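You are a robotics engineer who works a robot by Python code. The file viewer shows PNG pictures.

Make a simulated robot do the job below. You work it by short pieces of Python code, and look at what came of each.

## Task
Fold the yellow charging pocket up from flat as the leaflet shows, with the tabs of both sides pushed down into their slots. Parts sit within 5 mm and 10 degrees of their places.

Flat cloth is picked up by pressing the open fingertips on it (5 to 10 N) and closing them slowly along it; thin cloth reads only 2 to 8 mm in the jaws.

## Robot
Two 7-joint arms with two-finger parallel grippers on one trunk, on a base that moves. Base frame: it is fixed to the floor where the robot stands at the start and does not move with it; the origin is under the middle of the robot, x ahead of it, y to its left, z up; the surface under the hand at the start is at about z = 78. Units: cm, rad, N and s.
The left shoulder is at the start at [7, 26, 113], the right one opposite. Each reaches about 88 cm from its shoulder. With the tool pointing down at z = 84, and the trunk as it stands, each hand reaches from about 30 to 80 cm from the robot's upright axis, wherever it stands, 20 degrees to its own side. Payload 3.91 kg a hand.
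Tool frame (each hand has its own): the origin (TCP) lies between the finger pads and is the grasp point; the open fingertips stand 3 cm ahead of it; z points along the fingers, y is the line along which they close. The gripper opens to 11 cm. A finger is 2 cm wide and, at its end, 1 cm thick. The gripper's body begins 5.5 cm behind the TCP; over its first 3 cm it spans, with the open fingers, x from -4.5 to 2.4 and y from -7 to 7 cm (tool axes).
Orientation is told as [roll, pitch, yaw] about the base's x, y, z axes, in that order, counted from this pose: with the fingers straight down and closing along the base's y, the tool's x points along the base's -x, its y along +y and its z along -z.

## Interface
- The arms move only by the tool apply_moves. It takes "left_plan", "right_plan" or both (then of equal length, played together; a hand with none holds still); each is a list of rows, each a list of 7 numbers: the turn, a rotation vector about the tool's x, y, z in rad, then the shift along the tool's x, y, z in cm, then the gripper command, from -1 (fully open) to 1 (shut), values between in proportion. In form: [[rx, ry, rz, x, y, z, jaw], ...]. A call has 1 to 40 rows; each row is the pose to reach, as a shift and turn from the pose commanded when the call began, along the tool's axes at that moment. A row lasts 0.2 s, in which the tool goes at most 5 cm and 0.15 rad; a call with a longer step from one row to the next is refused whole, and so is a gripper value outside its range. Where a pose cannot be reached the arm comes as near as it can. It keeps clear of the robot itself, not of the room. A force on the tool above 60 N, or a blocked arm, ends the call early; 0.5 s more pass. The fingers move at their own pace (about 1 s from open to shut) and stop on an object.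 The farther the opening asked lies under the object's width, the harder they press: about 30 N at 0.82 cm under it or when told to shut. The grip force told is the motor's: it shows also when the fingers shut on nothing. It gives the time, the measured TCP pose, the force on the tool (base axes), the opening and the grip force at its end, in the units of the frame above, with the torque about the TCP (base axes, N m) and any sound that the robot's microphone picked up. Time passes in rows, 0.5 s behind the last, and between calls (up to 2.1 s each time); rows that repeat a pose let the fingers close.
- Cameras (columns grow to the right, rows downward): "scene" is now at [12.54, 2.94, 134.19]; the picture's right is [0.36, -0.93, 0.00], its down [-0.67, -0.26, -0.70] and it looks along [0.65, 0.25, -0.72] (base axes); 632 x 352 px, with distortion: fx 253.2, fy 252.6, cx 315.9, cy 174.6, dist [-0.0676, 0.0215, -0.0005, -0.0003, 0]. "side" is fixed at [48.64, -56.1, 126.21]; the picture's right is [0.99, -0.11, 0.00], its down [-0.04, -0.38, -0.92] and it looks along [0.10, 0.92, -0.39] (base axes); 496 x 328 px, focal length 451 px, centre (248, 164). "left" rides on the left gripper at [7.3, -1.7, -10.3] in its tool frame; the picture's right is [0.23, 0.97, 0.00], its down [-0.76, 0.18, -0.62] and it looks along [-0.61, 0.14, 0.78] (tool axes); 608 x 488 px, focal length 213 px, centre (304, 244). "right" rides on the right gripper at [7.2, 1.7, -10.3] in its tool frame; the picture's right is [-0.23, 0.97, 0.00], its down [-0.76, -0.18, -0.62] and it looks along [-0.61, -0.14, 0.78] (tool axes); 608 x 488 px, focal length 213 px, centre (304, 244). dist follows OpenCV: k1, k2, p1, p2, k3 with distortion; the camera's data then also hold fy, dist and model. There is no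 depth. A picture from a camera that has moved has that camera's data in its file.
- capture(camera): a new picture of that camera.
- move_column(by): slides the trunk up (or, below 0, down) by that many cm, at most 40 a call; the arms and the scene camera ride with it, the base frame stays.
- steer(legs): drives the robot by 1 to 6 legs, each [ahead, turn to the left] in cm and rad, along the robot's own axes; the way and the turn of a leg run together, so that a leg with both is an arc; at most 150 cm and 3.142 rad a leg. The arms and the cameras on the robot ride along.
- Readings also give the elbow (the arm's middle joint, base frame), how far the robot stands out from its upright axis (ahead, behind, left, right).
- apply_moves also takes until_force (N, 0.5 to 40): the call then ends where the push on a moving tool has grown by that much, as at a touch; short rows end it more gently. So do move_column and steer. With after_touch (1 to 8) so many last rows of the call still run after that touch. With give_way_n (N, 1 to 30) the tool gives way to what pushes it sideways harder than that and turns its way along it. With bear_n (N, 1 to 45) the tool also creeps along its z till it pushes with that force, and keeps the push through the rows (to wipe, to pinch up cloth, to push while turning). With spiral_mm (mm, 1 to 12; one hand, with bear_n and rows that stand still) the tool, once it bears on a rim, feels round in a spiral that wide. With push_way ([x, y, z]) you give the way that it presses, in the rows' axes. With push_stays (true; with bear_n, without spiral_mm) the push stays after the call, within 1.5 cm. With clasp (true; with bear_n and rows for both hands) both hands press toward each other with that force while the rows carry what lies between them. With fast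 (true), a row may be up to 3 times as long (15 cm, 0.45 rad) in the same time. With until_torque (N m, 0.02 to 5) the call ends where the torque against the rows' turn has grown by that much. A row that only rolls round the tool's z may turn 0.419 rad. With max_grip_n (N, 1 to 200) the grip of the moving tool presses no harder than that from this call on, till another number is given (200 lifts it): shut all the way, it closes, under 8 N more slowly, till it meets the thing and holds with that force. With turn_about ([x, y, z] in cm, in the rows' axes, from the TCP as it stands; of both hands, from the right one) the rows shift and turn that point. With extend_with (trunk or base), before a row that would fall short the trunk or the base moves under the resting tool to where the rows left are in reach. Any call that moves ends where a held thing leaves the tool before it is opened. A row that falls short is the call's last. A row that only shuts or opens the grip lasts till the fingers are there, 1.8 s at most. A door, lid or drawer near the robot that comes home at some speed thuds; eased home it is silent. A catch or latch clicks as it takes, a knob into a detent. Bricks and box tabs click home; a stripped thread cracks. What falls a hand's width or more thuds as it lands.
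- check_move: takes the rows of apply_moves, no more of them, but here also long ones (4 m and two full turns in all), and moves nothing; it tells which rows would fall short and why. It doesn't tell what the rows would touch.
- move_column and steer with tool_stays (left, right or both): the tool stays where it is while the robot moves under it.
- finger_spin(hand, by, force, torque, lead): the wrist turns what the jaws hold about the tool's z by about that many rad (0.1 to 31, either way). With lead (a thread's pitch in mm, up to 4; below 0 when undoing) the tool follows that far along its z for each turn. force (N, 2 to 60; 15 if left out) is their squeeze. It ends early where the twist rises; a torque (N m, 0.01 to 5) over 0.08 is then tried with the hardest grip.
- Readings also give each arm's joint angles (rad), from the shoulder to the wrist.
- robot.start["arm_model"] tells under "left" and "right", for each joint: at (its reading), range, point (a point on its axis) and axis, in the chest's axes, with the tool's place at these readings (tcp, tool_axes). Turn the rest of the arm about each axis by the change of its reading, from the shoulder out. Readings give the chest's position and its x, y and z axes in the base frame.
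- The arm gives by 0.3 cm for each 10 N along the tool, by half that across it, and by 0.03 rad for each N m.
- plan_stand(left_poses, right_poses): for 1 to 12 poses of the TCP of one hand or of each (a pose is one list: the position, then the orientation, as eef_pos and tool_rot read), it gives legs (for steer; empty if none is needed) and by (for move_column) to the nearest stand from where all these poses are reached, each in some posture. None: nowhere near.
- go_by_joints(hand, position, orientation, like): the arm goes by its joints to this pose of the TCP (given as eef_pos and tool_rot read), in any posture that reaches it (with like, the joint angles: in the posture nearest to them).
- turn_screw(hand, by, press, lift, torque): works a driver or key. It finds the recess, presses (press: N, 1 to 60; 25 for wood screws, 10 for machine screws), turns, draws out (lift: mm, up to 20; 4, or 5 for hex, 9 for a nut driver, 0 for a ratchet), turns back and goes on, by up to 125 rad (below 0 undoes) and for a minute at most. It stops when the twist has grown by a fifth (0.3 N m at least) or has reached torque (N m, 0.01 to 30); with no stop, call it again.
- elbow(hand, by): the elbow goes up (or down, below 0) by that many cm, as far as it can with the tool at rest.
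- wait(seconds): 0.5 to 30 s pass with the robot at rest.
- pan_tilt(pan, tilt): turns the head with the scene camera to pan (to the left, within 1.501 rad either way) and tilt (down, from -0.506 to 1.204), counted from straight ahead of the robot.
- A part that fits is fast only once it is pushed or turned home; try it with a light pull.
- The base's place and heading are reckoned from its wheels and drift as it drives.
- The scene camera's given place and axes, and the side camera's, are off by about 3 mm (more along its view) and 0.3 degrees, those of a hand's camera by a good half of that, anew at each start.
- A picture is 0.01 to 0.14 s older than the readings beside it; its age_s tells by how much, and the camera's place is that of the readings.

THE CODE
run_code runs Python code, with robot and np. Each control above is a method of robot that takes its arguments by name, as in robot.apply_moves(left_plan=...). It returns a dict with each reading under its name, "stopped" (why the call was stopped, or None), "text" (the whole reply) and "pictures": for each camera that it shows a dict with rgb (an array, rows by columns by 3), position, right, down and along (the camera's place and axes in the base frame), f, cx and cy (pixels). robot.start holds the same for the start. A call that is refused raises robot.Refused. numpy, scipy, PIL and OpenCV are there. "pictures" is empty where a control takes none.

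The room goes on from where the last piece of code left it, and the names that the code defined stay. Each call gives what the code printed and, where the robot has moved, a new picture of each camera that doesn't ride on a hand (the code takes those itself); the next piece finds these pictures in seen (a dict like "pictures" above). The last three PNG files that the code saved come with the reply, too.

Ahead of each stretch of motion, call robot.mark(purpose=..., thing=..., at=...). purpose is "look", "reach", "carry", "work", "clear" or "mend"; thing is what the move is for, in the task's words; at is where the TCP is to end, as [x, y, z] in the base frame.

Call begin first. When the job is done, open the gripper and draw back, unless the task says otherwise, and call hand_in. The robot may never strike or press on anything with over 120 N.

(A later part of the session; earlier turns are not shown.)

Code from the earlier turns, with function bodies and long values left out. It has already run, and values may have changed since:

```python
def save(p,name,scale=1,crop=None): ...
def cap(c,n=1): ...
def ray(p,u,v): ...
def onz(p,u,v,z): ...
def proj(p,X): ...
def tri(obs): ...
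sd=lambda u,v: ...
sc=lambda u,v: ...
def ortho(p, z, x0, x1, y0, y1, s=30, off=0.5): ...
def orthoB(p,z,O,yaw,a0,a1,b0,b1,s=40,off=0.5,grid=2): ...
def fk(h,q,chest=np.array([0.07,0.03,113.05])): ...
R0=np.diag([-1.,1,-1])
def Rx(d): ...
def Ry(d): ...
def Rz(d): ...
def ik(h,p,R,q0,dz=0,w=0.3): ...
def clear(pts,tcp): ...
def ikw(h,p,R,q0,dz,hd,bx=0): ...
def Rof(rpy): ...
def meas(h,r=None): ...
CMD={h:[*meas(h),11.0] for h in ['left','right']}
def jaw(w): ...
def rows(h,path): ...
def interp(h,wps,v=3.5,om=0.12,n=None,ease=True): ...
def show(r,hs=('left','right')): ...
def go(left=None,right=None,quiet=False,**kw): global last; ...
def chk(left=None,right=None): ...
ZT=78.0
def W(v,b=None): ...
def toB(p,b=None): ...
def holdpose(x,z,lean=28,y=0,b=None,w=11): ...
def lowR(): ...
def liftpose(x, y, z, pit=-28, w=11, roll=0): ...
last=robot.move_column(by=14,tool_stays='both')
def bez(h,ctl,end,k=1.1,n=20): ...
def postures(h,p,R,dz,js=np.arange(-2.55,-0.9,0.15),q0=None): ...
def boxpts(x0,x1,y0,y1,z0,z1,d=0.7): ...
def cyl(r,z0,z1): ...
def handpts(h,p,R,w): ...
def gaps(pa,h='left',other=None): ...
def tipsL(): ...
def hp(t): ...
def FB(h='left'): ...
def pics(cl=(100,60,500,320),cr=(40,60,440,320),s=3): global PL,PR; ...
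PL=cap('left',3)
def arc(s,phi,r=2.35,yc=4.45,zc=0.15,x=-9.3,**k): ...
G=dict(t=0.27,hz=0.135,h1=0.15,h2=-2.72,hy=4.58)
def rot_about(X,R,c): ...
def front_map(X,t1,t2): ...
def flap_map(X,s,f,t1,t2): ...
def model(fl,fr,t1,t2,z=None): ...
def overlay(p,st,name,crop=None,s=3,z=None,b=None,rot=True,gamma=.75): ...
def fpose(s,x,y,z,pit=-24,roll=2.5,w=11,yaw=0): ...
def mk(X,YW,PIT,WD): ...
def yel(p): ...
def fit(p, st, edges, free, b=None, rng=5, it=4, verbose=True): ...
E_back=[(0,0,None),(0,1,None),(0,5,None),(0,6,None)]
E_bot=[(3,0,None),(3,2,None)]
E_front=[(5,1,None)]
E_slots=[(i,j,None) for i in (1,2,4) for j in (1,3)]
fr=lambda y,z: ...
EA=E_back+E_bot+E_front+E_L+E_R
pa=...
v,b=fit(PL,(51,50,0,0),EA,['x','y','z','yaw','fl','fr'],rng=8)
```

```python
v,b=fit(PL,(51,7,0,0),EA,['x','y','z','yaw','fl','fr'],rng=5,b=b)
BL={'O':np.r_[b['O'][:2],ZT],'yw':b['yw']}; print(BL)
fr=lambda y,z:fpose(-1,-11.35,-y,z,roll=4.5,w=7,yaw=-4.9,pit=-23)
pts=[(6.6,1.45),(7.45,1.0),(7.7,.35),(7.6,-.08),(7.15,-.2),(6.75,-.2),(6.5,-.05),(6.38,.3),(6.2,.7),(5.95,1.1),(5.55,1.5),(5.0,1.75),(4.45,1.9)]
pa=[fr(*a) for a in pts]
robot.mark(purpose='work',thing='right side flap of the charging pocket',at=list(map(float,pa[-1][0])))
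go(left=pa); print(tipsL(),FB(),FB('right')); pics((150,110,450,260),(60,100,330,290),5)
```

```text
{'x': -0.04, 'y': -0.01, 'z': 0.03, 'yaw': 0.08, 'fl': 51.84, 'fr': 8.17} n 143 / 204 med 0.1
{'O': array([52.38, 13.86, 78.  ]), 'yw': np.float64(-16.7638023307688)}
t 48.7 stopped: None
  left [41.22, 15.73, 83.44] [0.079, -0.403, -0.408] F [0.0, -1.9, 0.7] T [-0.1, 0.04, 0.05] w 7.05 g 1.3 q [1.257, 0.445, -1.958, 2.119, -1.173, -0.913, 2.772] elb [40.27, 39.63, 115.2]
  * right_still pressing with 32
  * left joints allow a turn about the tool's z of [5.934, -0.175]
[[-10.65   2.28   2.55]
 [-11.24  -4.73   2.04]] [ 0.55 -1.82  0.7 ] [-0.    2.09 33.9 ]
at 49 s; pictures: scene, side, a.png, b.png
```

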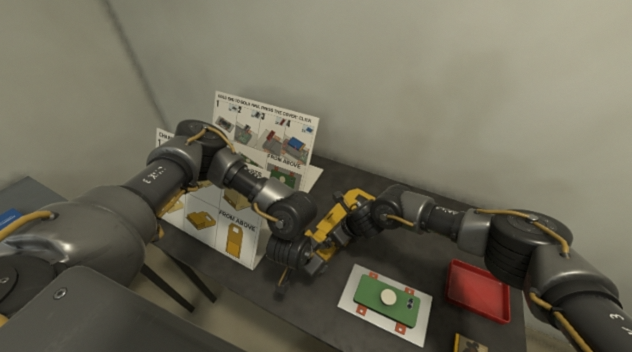

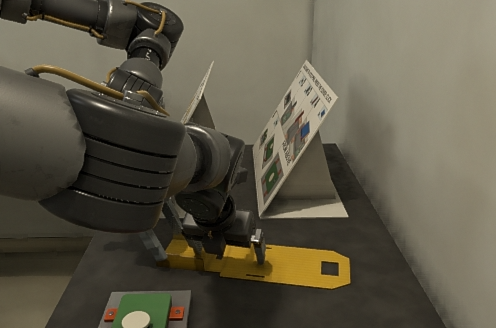

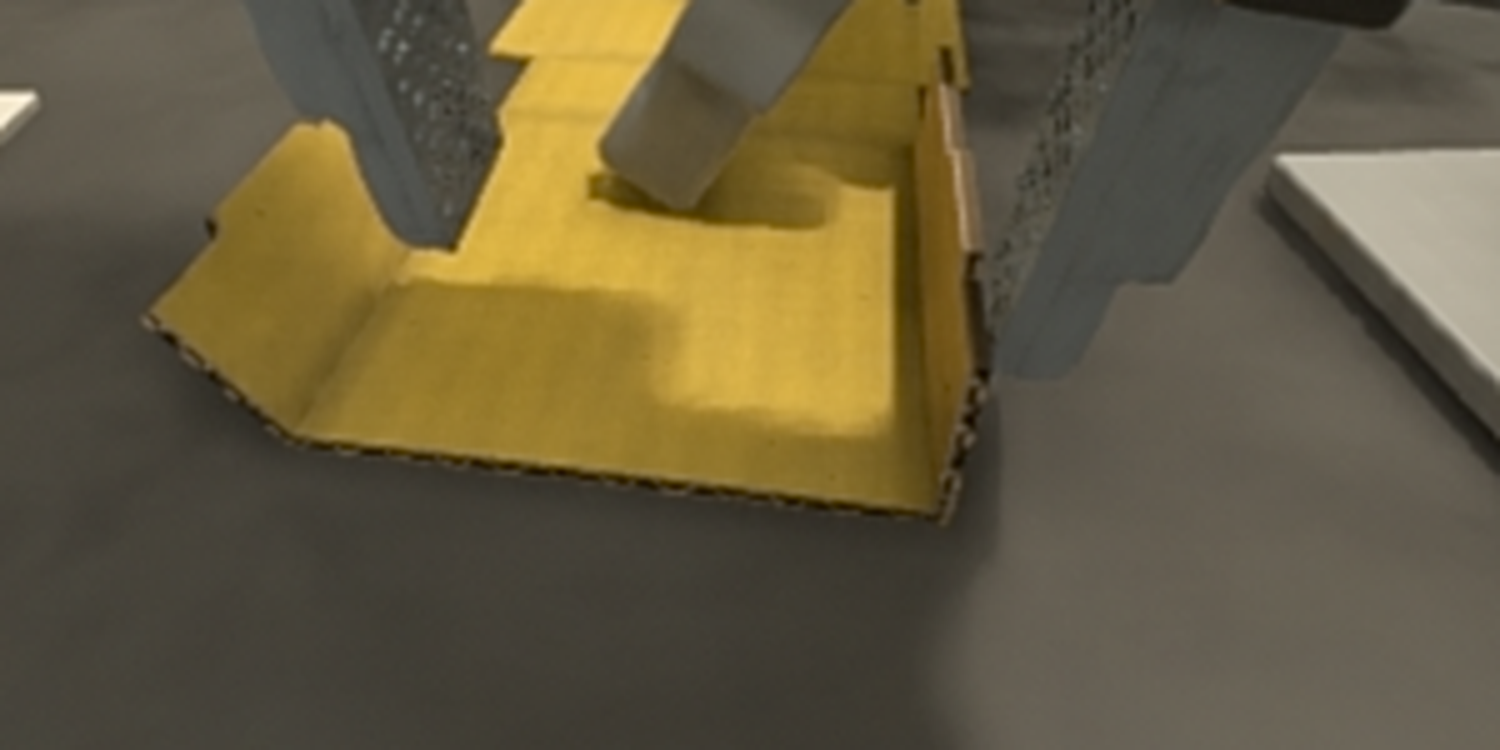

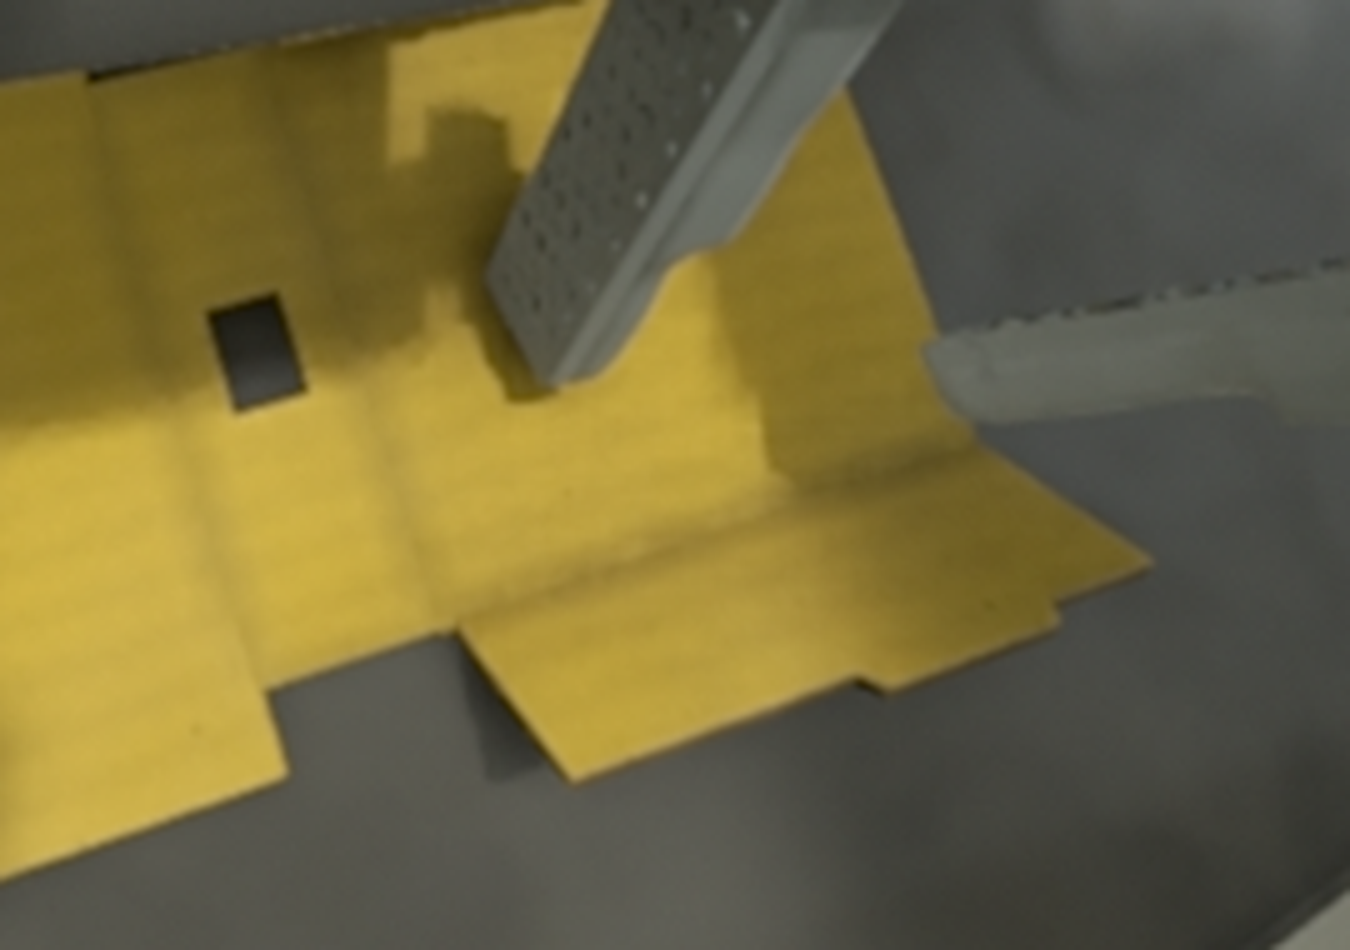

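```python
pa=[]
for t in np.linspace(1/8,1,8):
    pa.append(fpose(-1,-11.35+.5*t,-4.5,1.95,roll=4.5+2*min(1,2*t),w=7+4*min(1,t*8/7),yaw=-4.9*(1-t),pit=-23-t))
for y,z,ro in [(4.2,1.9,6.5),(3.85,1.85,5),(3.8,1.8,2),(3.85,1.75,-.5),(4.4,1.8,0),(5.0,1.85,0),(5.38,1.9,0)]:
    pa.append(fpose(-1,-10.85,-y,z,roll=ro,w=11))
gaps(pa[::3])
robot.mark(purpose='work',thing='both side flaps of the charging pocket',at=list(map(float,pa[-1][0])))
go(left=pa); print(tipsL(),FB(),FB('right')); pics((130,110,450,270),(60,100,330,290),5)
E_LR=[(i,j,None) for i in (6,7) for j in (6,)]
v,b=fit(PL,(72,72,0,0),E_back+E_bot+E_front+E_LR+E_slots,['x','y','z','yaw','fl','fr'],rng=4); print(toB(W(tipsL()),b))
overlay(PL,v[4:],'a.png',(130,110,450,290),5,b=b)
```

```text
stand/other hand/table
 [[6.91 6.4  5.27 4.48 4.44]
 [3.28 3.38 3.21 2.79 3.07]
 [1.86 1.84 1.84 1.76 1.8 ]]
t 52.2 stopped: None
  left [41.55, 17.22, 82.95] [0.002, -0.424, -0.293] F [-0.6, 1.0, 1.3] T [0.05, -0.01, 0.03] w 10.98 g 1.0 q [1.215, 0.555, -1.913, 2.117, -1.038, -0.92, 2.658] elb [38.29, 43.31, 114.43]
  * right_still pressing with 32
  * left joints allow a turn about the tool's z of [5.76, -0.349]
[[-11.01   5.59   1.81]
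 [-11.01  -5.39   1.79]] [-0.86  0.78  1.3 ] [-0.33  0.74 31.  ]
{'x': 0.09, 'y': -0.09, 'z': -0.12, 'yaw': 0.16, 'fl': 67.61, 'fr': 76.73} n 114 / 180 med 0.2
[[-11.09   5.71   1.93]
 [-11.11  -5.27   1.91]]
at 52 s; pictures: scene, side, b.png, a.png
```

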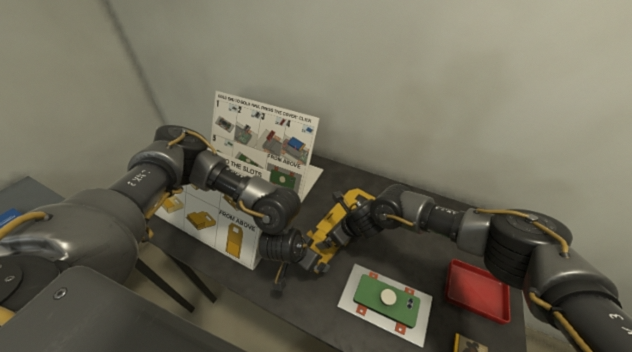

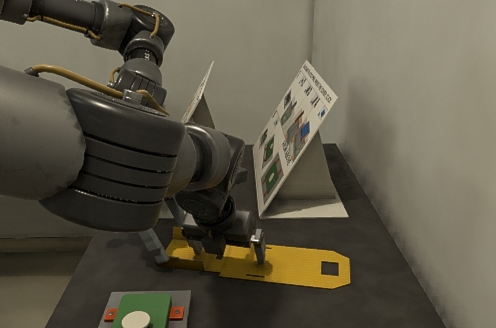

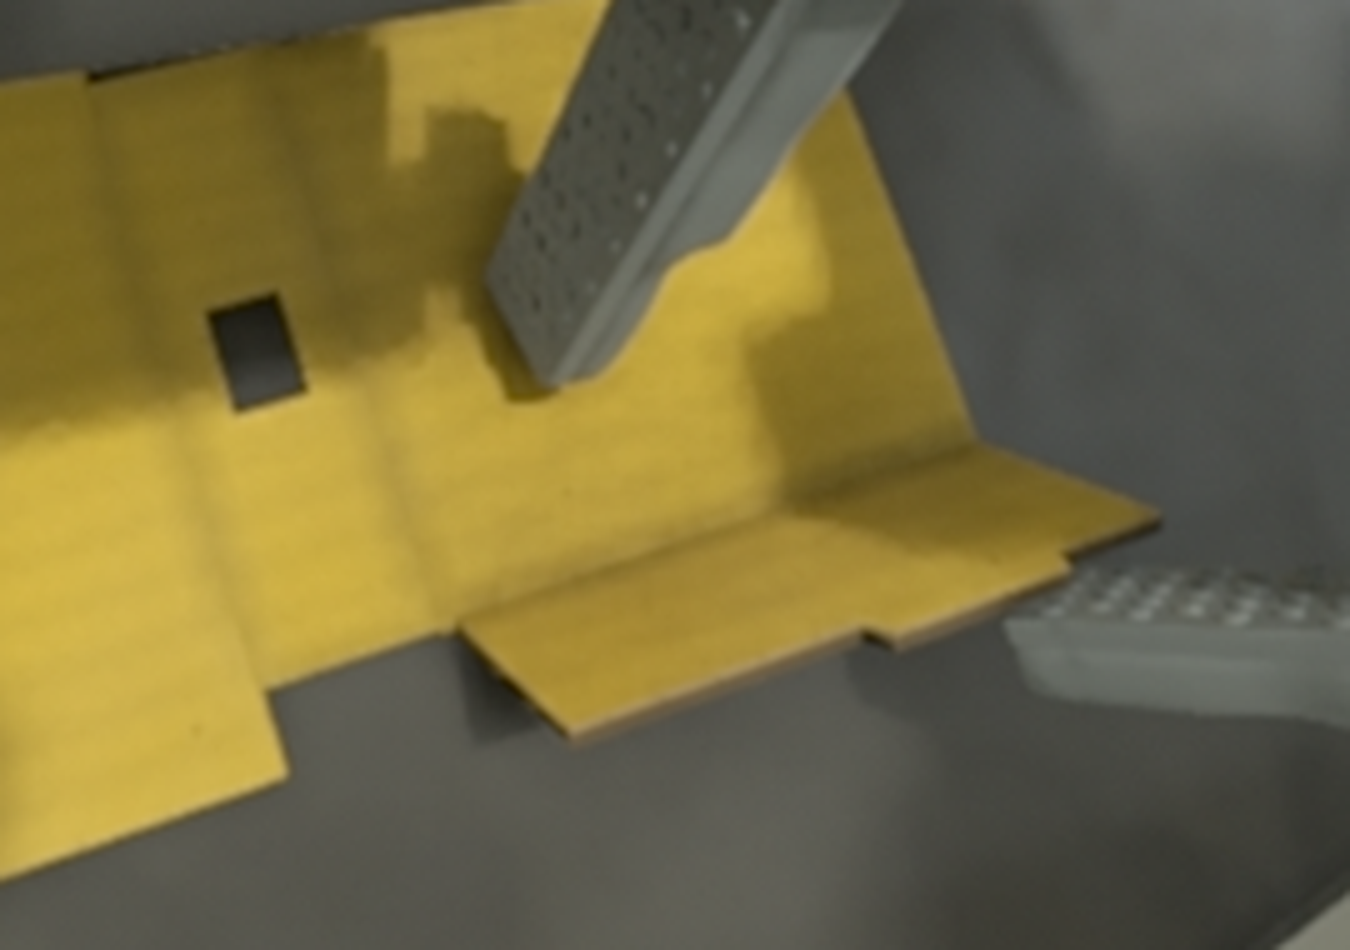

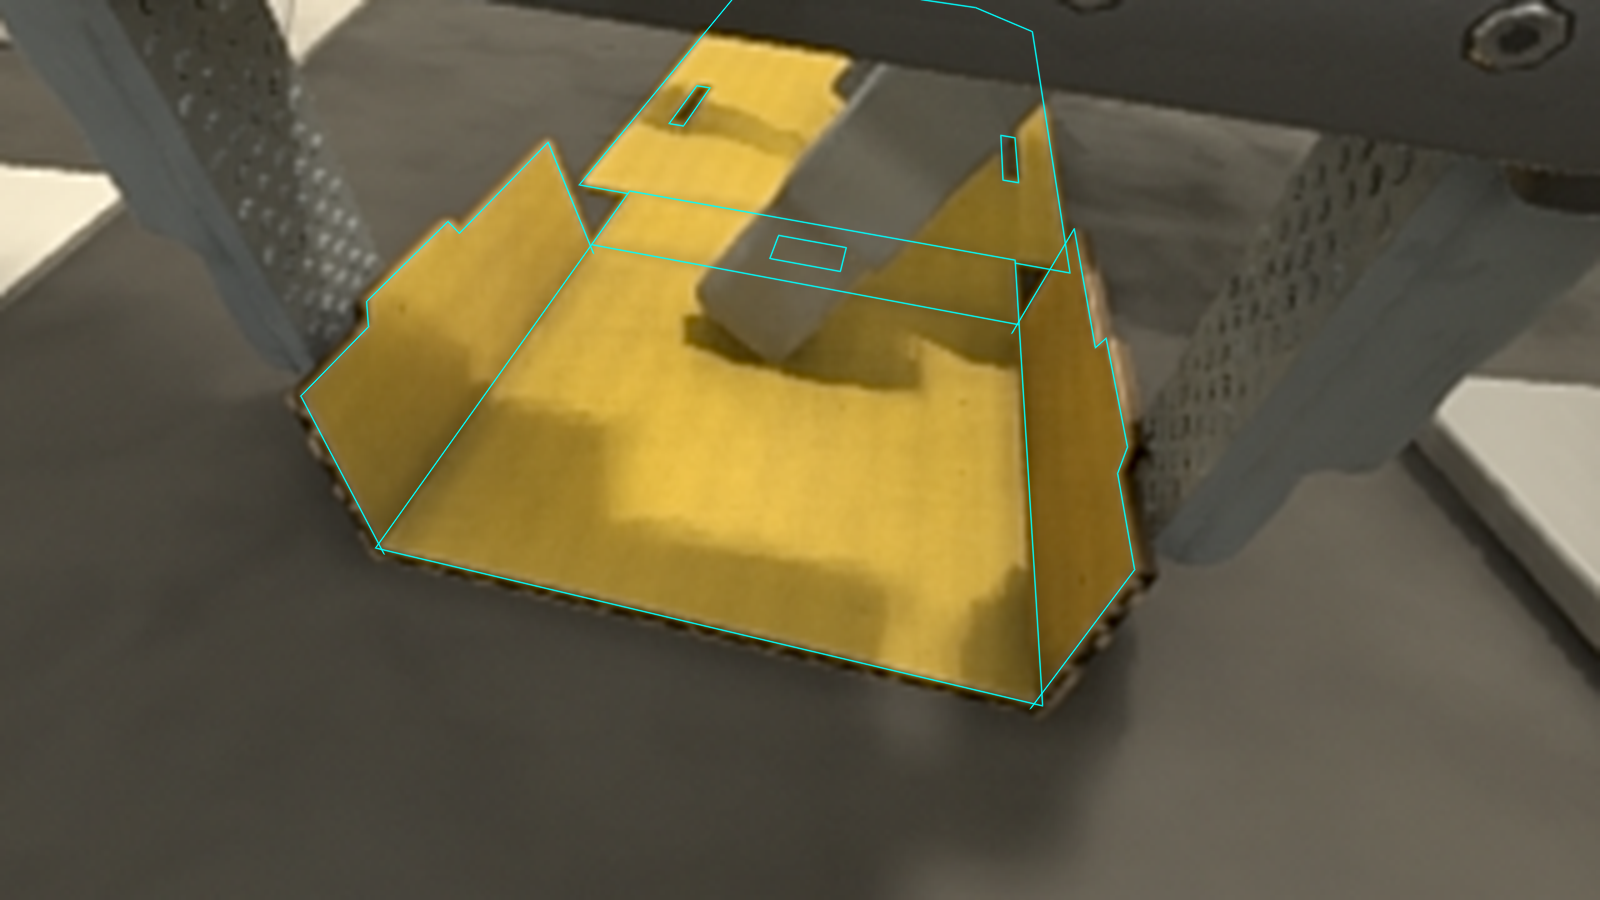

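```python
YC=-0.1
pa=[liftpose(-10.85,YC,z,pit=-24,w=w) for w,z in [(10.2,1.95),(9.4,2.0),(8.6,2.05),(7.8,2.0),(7.1,1.9),(6.6,1.75),(6.2,1.6),(6.2,1.45)]]
robot.mark(purpose='work',thing='both side flaps of the charging pocket',at=list(map(float,pa[-1][0])))
go(left=pa); print(tipsL(),FB(),FB('right')); pics((130,110,450,270),(60,100,330,290),5)
E_out=[(i,j,0.0) for i in (6,7) for j in (6,)]
v,b=fit(PL,(142,142,0,0),E_back+E_bot+E_front+E_out+E_slots,['x','y','z','yaw','fl','fr'],rng=3); print(toB(W(tipsL()),b))
overlay(PL,v[4:],'a.png',(130,110,450,290),5,b=b,z=0.0)
```

```text
t 55.3 stopped: None
  left [41.61, 16.82, 82.79] [0.001, -0.428, -0.292] F [-0.8, 0.4, 3.6] T [-0.01, 0.0, 0.0] w 6.17 g 1.5 q [1.206, 0.548, -1.909, 2.108, -1.035, -0.927, 2.653] elb [38.28, 42.92, 114.11]
  * right_still pressing with 32
  * left joints allow a turn about the tool's z of [5.76, -0.349]
[[-10.83   2.81   1.65]
 [-10.82  -3.36   1.64]] [-0.88  0.15  3.6 ] [ 0.13  1.29 31.8 ]
{'x': 0.09, 'y': -0.09, 'z': -0.15, 'yaw': -0.11, 'fl': 138.22, 'fr': 130.49} n 122 / 180 med 0.19
[[-10.92   2.88   1.8 ]
 [-10.9   -3.29   1.79]]
at 55 s; pictures: scene, side, b.png, a.png
```

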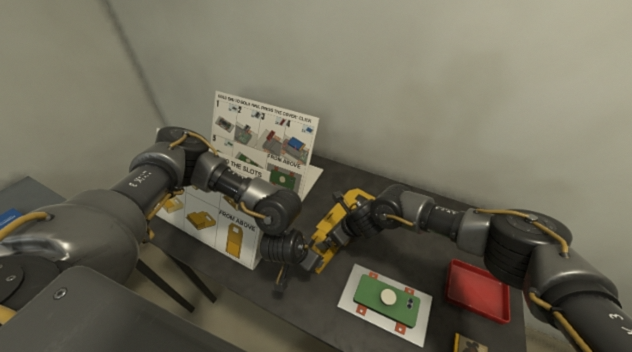

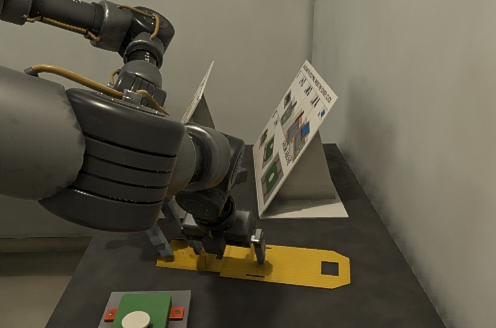

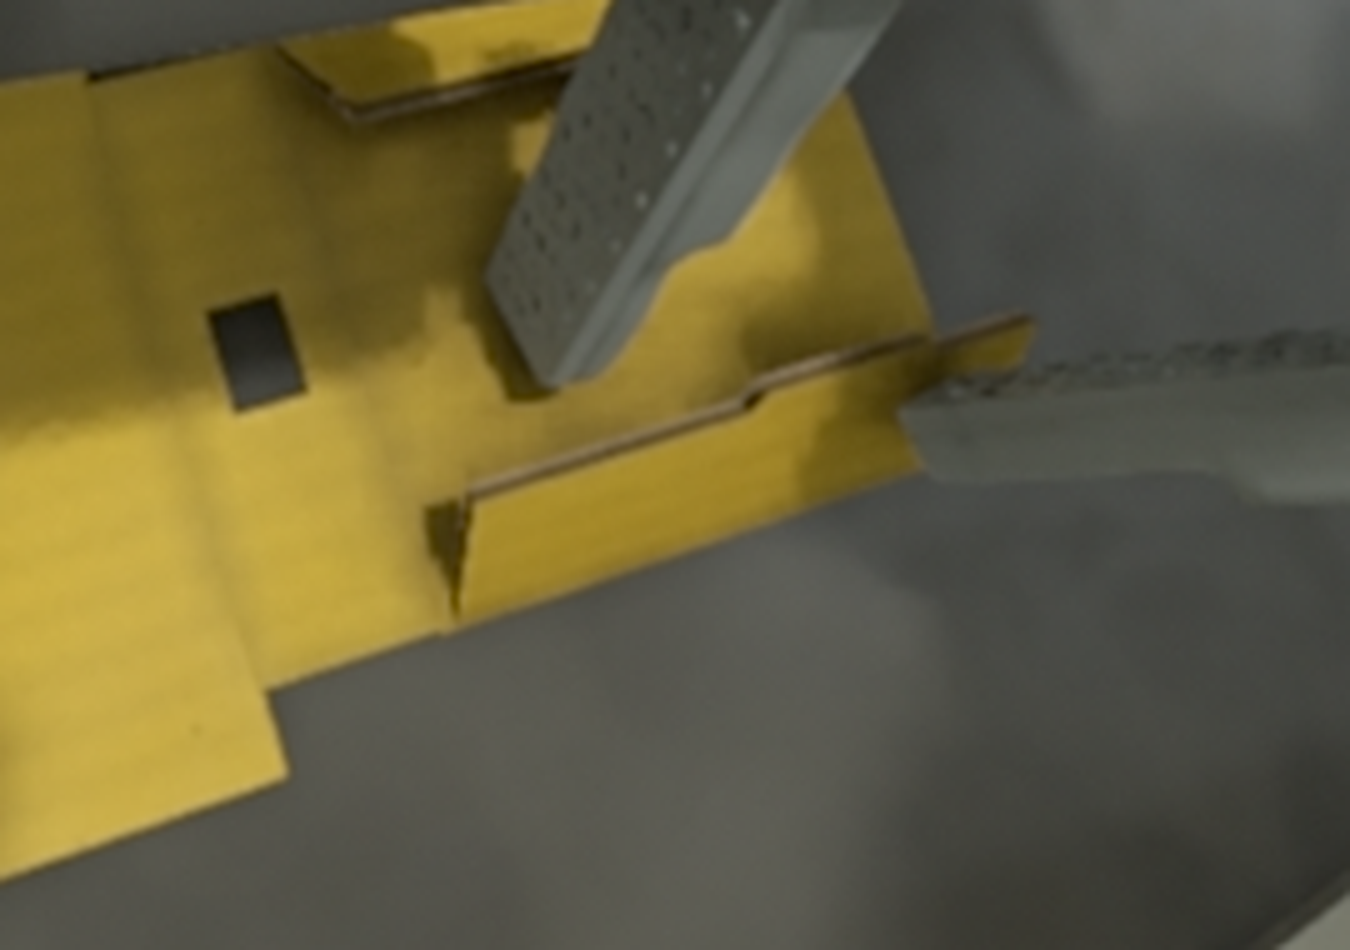

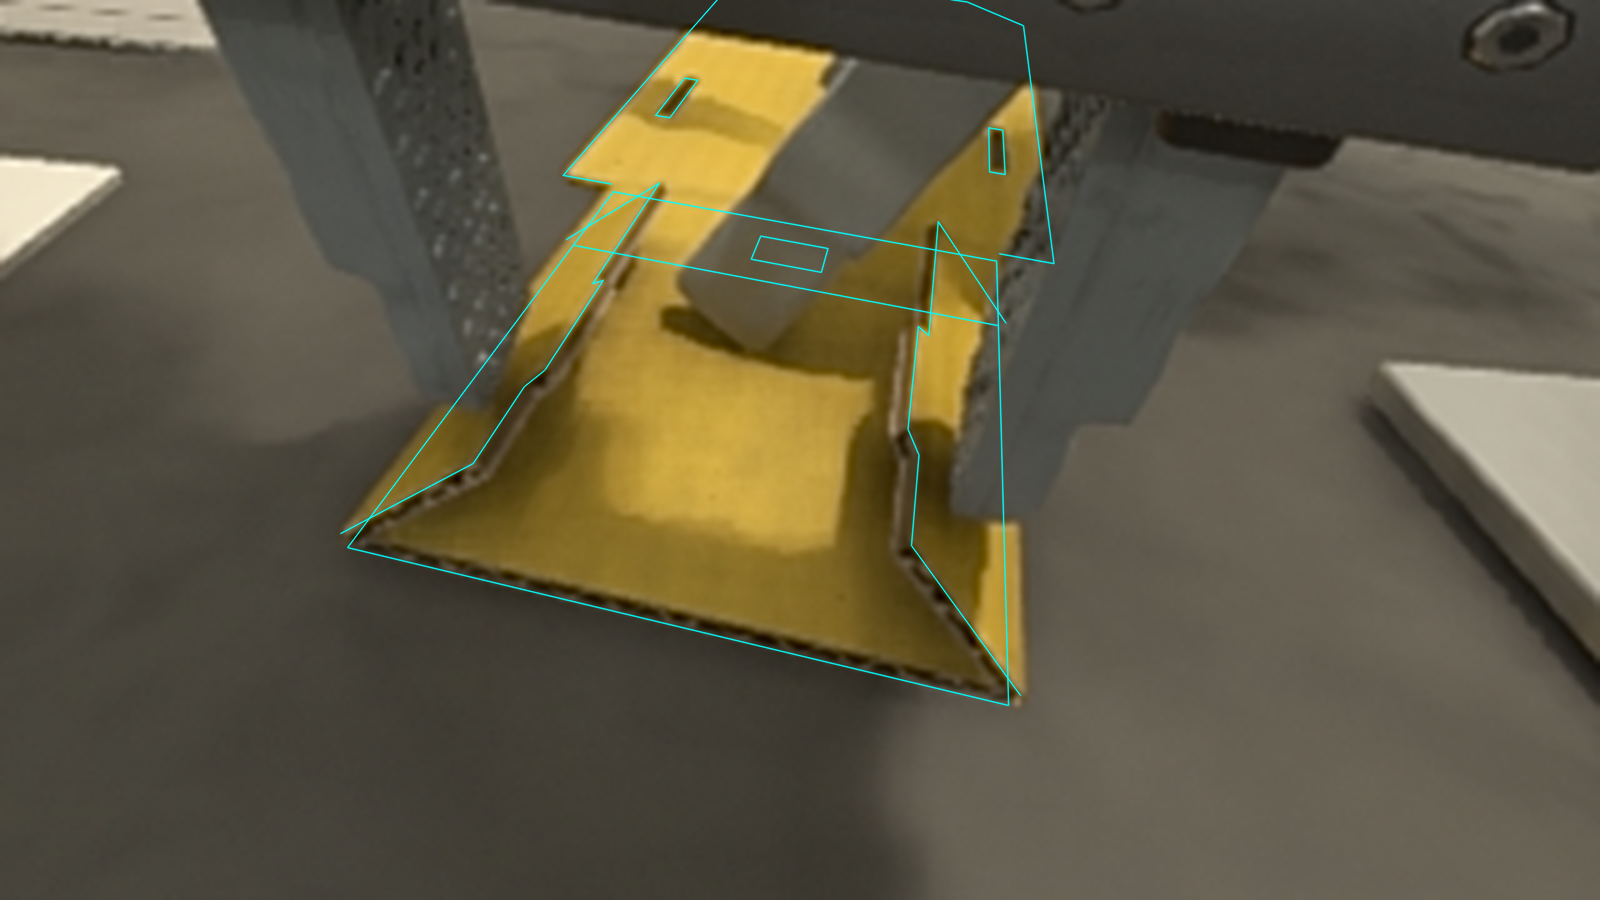

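```python
YC=0.08
pa=[liftpose(-10.85,y,z,pit=-24,w=w) for y,w,z in [(0.05,6.2,1.35),(.15,6.2,1.2),(YC,6.2,1.4),(YC,6.9,1.7),(YC,7.8,1.9),(YC,8.8,1.95),(YC,9.9,1.9),(YC,11,1.75),(YC,11,1.5)]]
go(left=pa); print(tipsL(),FB(),FB('right')); pics((130,110,450,270),(60,100,330,290),5)
v,b=fit(PL,(78,78,0,0),E_back+E_bot+E_front+E_LR+E_slots,['x','y','z','yaw','fl','fr'],rng=4); print(toB(W(tipsL()),b))
overlay(PL,v[4:],'a.png',(130,110,450,290),5,b=b)
```

```text
t 57.5 stopped: None
  left [41.76, 16.87, 82.74] [0.0, -0.425, -0.294] F [-0.3, -0.5, 0.3] T [-0.01, 0.02, -0.01] w 11.01 g 0.0 q [1.213, 0.55, -1.922, 2.105, -1.018, -0.92, 2.644] elb [38.5, 43.36, 114.31]
  * right_still pressing with 32
  * left joints allow a turn about the tool's z of [5.76, -0.349]
[[-10.7    5.32   1.59]
 [-10.71  -5.69   1.59]] [-0.14 -0.57  0.3 ] [-0.26  0.86 31.4 ]
{'x': 0.1, 'y': 0.0, 'z': -0.08, 'yaw': 0.05, 'fl': 72.54, 'fr': 71.86} n 123 / 180 med 0.11
[[-10.8    5.33   1.68]
 [-10.82  -5.68   1.68]]
at 57 s; pictures: scene, side, b.png, a.png
```

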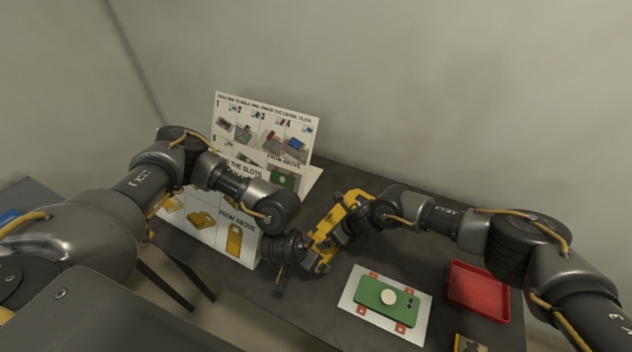

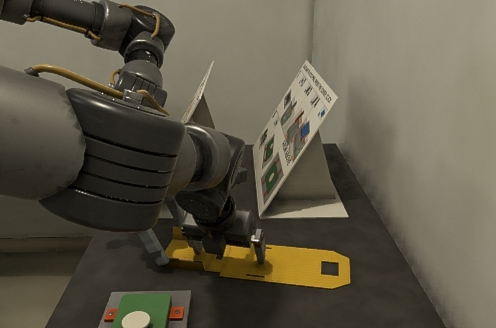

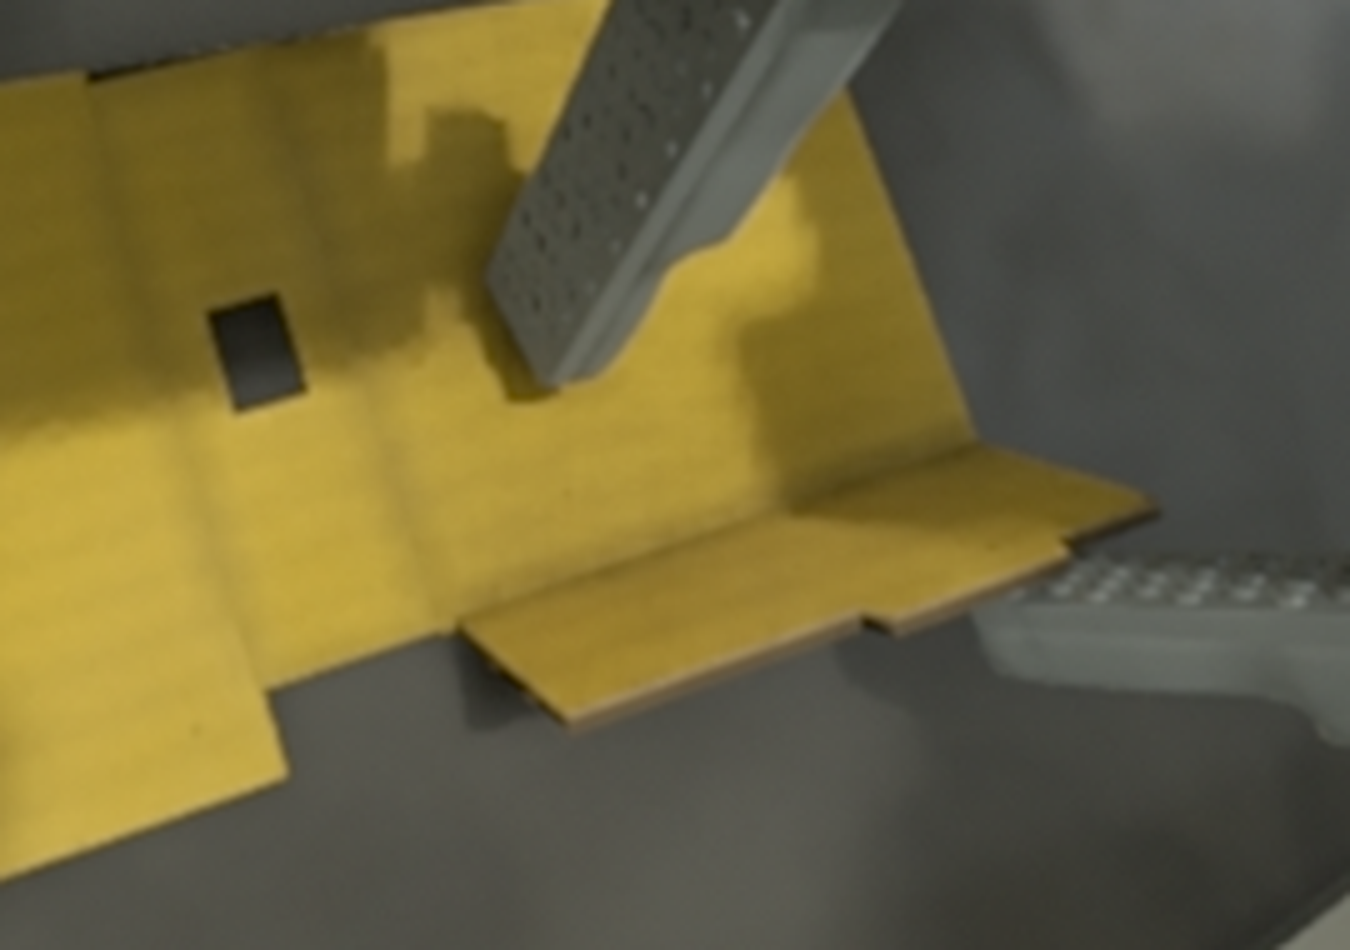

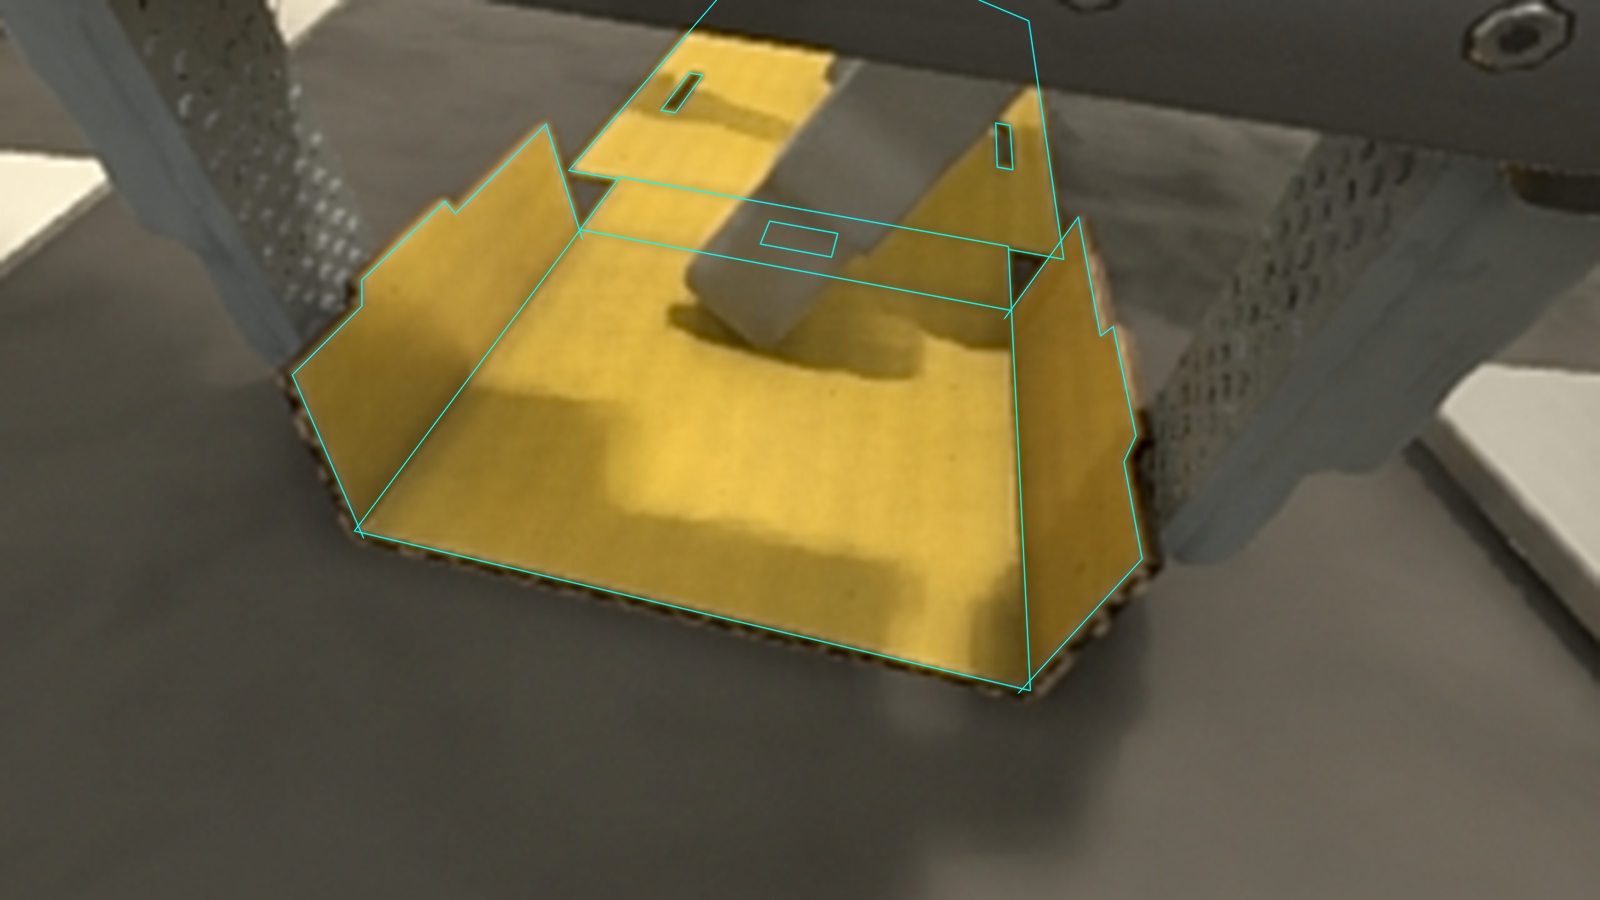

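```python
BL={'O':np.r_[b['O'][:2],ZT],'yw':b['yw']}
def pivpose(t1,t2,pit,u=7.2,dpt=1.7,w=0,y=0,dx=0,dz=0):
    R=Rz(BL['yw'])@Ry(pit)@R0; X=front_map((G['h2']-u,y,G['hz']),t1,t2)+np.array([dx,0,dz])
    return (W(X)-R@np.array([0,0,3-dpt]),R,w)
H2=holdpose(16,0.27,lean=50,y=-3,w=6)
CMD['right'][0],CMD['right'][1]=meas('right')
par=interp('right',[(CMD['right'][0]+np.array([0,0,1.2]),CMD['right'][1],11),holdpose(4,1.9,lean=30,y=-.4),holdpose(15.5,1.9,lean=50,y=-3,w=6),holdpose(16,0.9,lean=50,y=-3,w=6)],v=2.2,om=.08)
chk(right=par+[holdpose(16,-.5,lean=50,y=-3,w=6)]); gaps(par,'right')
for p0,p1 in [(-40,15),(-45,15),(-35,10)]:
    tr=[pivpose(0,0,-24,8,0),pivpose(35,0,11,8,0),pivpose(18,0,-6,8,0),pivpose(17,0,-20)]+[pivpose(a,0,-20+(p0+20)*(a-17)/73) for a in (35,55,75,90)]+[pivpose(90,a,min(p1,p0+a)) for a in (15,30,45,60,75,90)]
    chk(left=tr); gaps(tr,other=H2)
q=np.array(last['left_joint angles']); dz=last['chest position'][2]-113.05
for p,R,w in tr:
    q,e,pt=ik('left',p,R,q,dz); print(round(e,2),q,round(clear(pt,p),1),pt[3])
```

```text
every row is in reach
stand/other hand/table
 [[15.15 15.14 15.18 15.57 15.59 15.92 16.45 17.19 18.15 18.76 18.9 ]
 [ 3.37  3.86  5.71  7.92 10.11 12.22 14.33 16.39 18.25 19.28 19.48]
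 [ 0.8   1.44  1.75  1.89  1.87  1.86  1.86  1.87  1.89  1.53  0.9 ]]
left hand would fall short: row 8, 9, 10, 11, 12, 13, 14 (row 8: the arm would meet the other arm; short by 2.0 cm and 0.052 rad; another posture of the arm reaches the last pose; with extend_with the robot looks for a place from which the rows are in reach)
stand/other hand/table
 [[ 5.56  7.34  6.2   5.91  6.08  6.34  6.66  7.36  8.87 11.23 11.27 10.74 10.6  10.43]
 [20.61 14.48 17.62 18.34 17.72 15.01 12.11  9.98  8.73  7.77  5.57  3.77  2.46  1.1 ]
 [-0.27  6.18  3.39  1.14  3.95  6.41  7.9   8.26  8.    7.39  6.32  4.7   2.97  1.1 ]]
left hand would fall short: row 8, 9, 10, 11, 12, 13, 14 (row 8: the arm would meet the other arm; short by 1.6 cm and 0.052 rad; another posture of the arm reaches the last pose; with extend_with the robot looks for a place from which the rows are in reach)
stand/other hand/table
 [[ 5.56  7.34  6.2   5.91  6.05  6.29  6.55  7.21  8.69 10.39 11.46 10.74 10.6  10.43]
 [20.61 14.48 17.62 18.34 17.69 14.96 12.08  9.96  8.67  7.76  5.92  3.77  2.46  1.1 ]
 [-0.27  6.18  3.39  1.14  3.94  6.41  7.92  8.3   7.99  7.34  6.4   4.7   2.97  1.1 ]]
left hand would fall short: row 8, 9, 10, 11, 12, 13, 14 (row 8: the arm would meet the other arm; short by 2.3 cm and 0.052 rad; another posture of the arm reaches the last pose; with extend_with the robot looks for a place from which the rows are in reach)
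stand/other hand/table
 [[ 5.56  7.34  6.2   5.91  6.11  6.39  6.78  7.54  9.26 12.15 11.11 10.77 10.61 10.43]
 [20.61 14.48 17.62 18.34 17.75 15.05 12.16 10.02  8.79  7.7   5.24  4.05  2.72  1.29]
 [-0.27  6.18  3.39  1.14  3.95  6.41  7.89  8.24  8.02  7.46  6.25  4.76  3.02  1.16]]
0.0 [ 1.17  0.56 -1.94  2.09 -0.95 -0.96  2.58] 10.9 [ 37.52  43.67 112.95]
0.01 [ 1.4   0.35 -1.81  1.7  -1.39 -0.03  2.64] 13.0 [ 42.99  36.15 120.29]
0.0 [ 1.31  0.46 -1.84  1.98 -1.27 -0.46  2.76] 11.1 [ 40.87  40.24 117.37]
0.0 [ 1.21  0.52 -1.87  2.04 -1.09 -0.81  2.66] 10.2 [ 38.81  42.4  114.33]
0.0 [ 1.26  0.53 -1.85  2.09 -1.13 -0.83  2.71] 11.3 [ 39.39  42.47 115.97]
0.0 [ 1.3   0.53 -1.83  2.1  -1.13 -0.85  2.71] 12.0 [ 39.86  42.44 117.36]
0.0 [ 1.32  0.53 -1.8   2.06 -1.07 -0.87  2.63] 11.8 [ 40.    42.47 117.92]
0.0 [ 1.31  0.53 -1.79  2.   -0.97 -0.89  2.51] 10.9 [ 39.93  42.5  117.73]
0.0 [ 1.39  0.42 -1.75  1.78 -1.16 -0.52  2.56] 12.8 [ 42.12  38.74 120.07]
0.0 [ 1.42  0.28 -1.75  1.44 -1.28 -0.19  2.43] 14.3 [ 43.7   33.71 120.9 ]
0.01 [ 1.43  0.05 -1.87  0.91 -1.39  0.17  2.15] 16.6 [ 44.48  24.9  120.92]
0.0 [ 1.41 -0.02 -1.93  0.75 -1.36  0.23  2.07] 16.5 [ 44.15  22.42 119.94]
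0.01 [ 1.38 -0.09 -2.02  0.6  -1.32  0.31  2.01] 16.3 [ 43.53  19.9  118.6 ]
0.01 [ 1.34 -0.15 -2.14  0.47 -1.27  0.42  1.99] 16.2 [ 42.7   17.79 117.05]
at 57 s; pictures: scene, side
```

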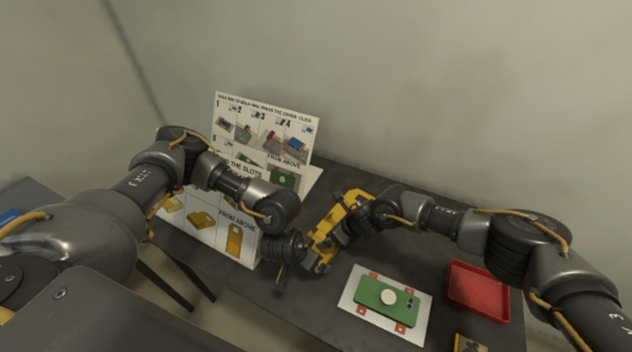

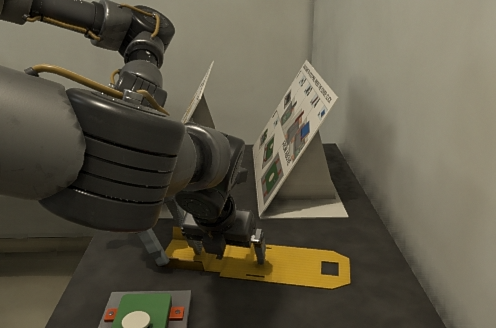

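```python
hk=dict(lean=54,y=-3.5,w=6); H2=holdpose(16.5,0.27,**hk)
gaps([pivpose(90,a,p,w=9.4) for a,p in [(60,10),(90,10),(90,0)]],other=H2)
par=interp('right',[(CMD['right'][0]+np.array([0,0,1.4]),CMD['right'][1],11),holdpose(4,2.1,lean=30,y=-.4),holdpose(15.8,2.1,**hk),holdpose(16.5,1.3,**hk)],v=2.0,om=.08)
pal=[liftpose(-10.85+.3*t,.2,1.5-1.1*t,pit=-24) for t in np.linspace(0,1,len(par))]
t=robot.check_move(right_plan=rows('right',par+[holdpose(16.5,-.6,**hk)]))['text']; print(t)
if 'short' not in t:
    robot.mark(purpose='reach',thing='back panel of the charging pocket (hold it down)',at=list(map(float,H2[0])))
    go(left=pal,right=par); print(lowR(),tipsL()); pics((100,60,500,320),(0,60,500,320))
```

```text
stand/other hand/table
 [[10.18  9.86  9.84]
 [ 3.13  2.19  2.67]
 [ 4.76  1.16  1.31]]
every row is in reach
t 61.0 stopped: None
  left [42.28, 17.03, 81.65] [0.0, -0.422, -0.295] F [0.2, 0.9, 0.6] T [-0.04, -0.02, -0.02] w 11.01 g 0.1 q [1.187, 0.557, -1.916, 2.072, -0.97, -0.923, 2.58] elb [37.81, 43.54, 113.61]
  right [66.88, 3.9, 80.93] [0.001, 0.926, -1.838] F [-0.2, 0.8, 4.7] T [0.1, 0.01, 0.01] w 6.05 g 0.1 q [1.103, 0.003, -1.799, 0.55, -0.298, 0.51, -2.107] elb [40.23, -23.05, 109.72]
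  * left joints allow a turn about the tool's z of [5.76, -0.524]
  * right joints allow a turn about the tool's z of [5.585, -1.571]
[16.61 -3.58  0.33] [[-10.35   5.63   0.5 ]
 [-10.38  -5.38   0.5 ]]
at 61 s; pictures: scene, side, a.png, b.png
```

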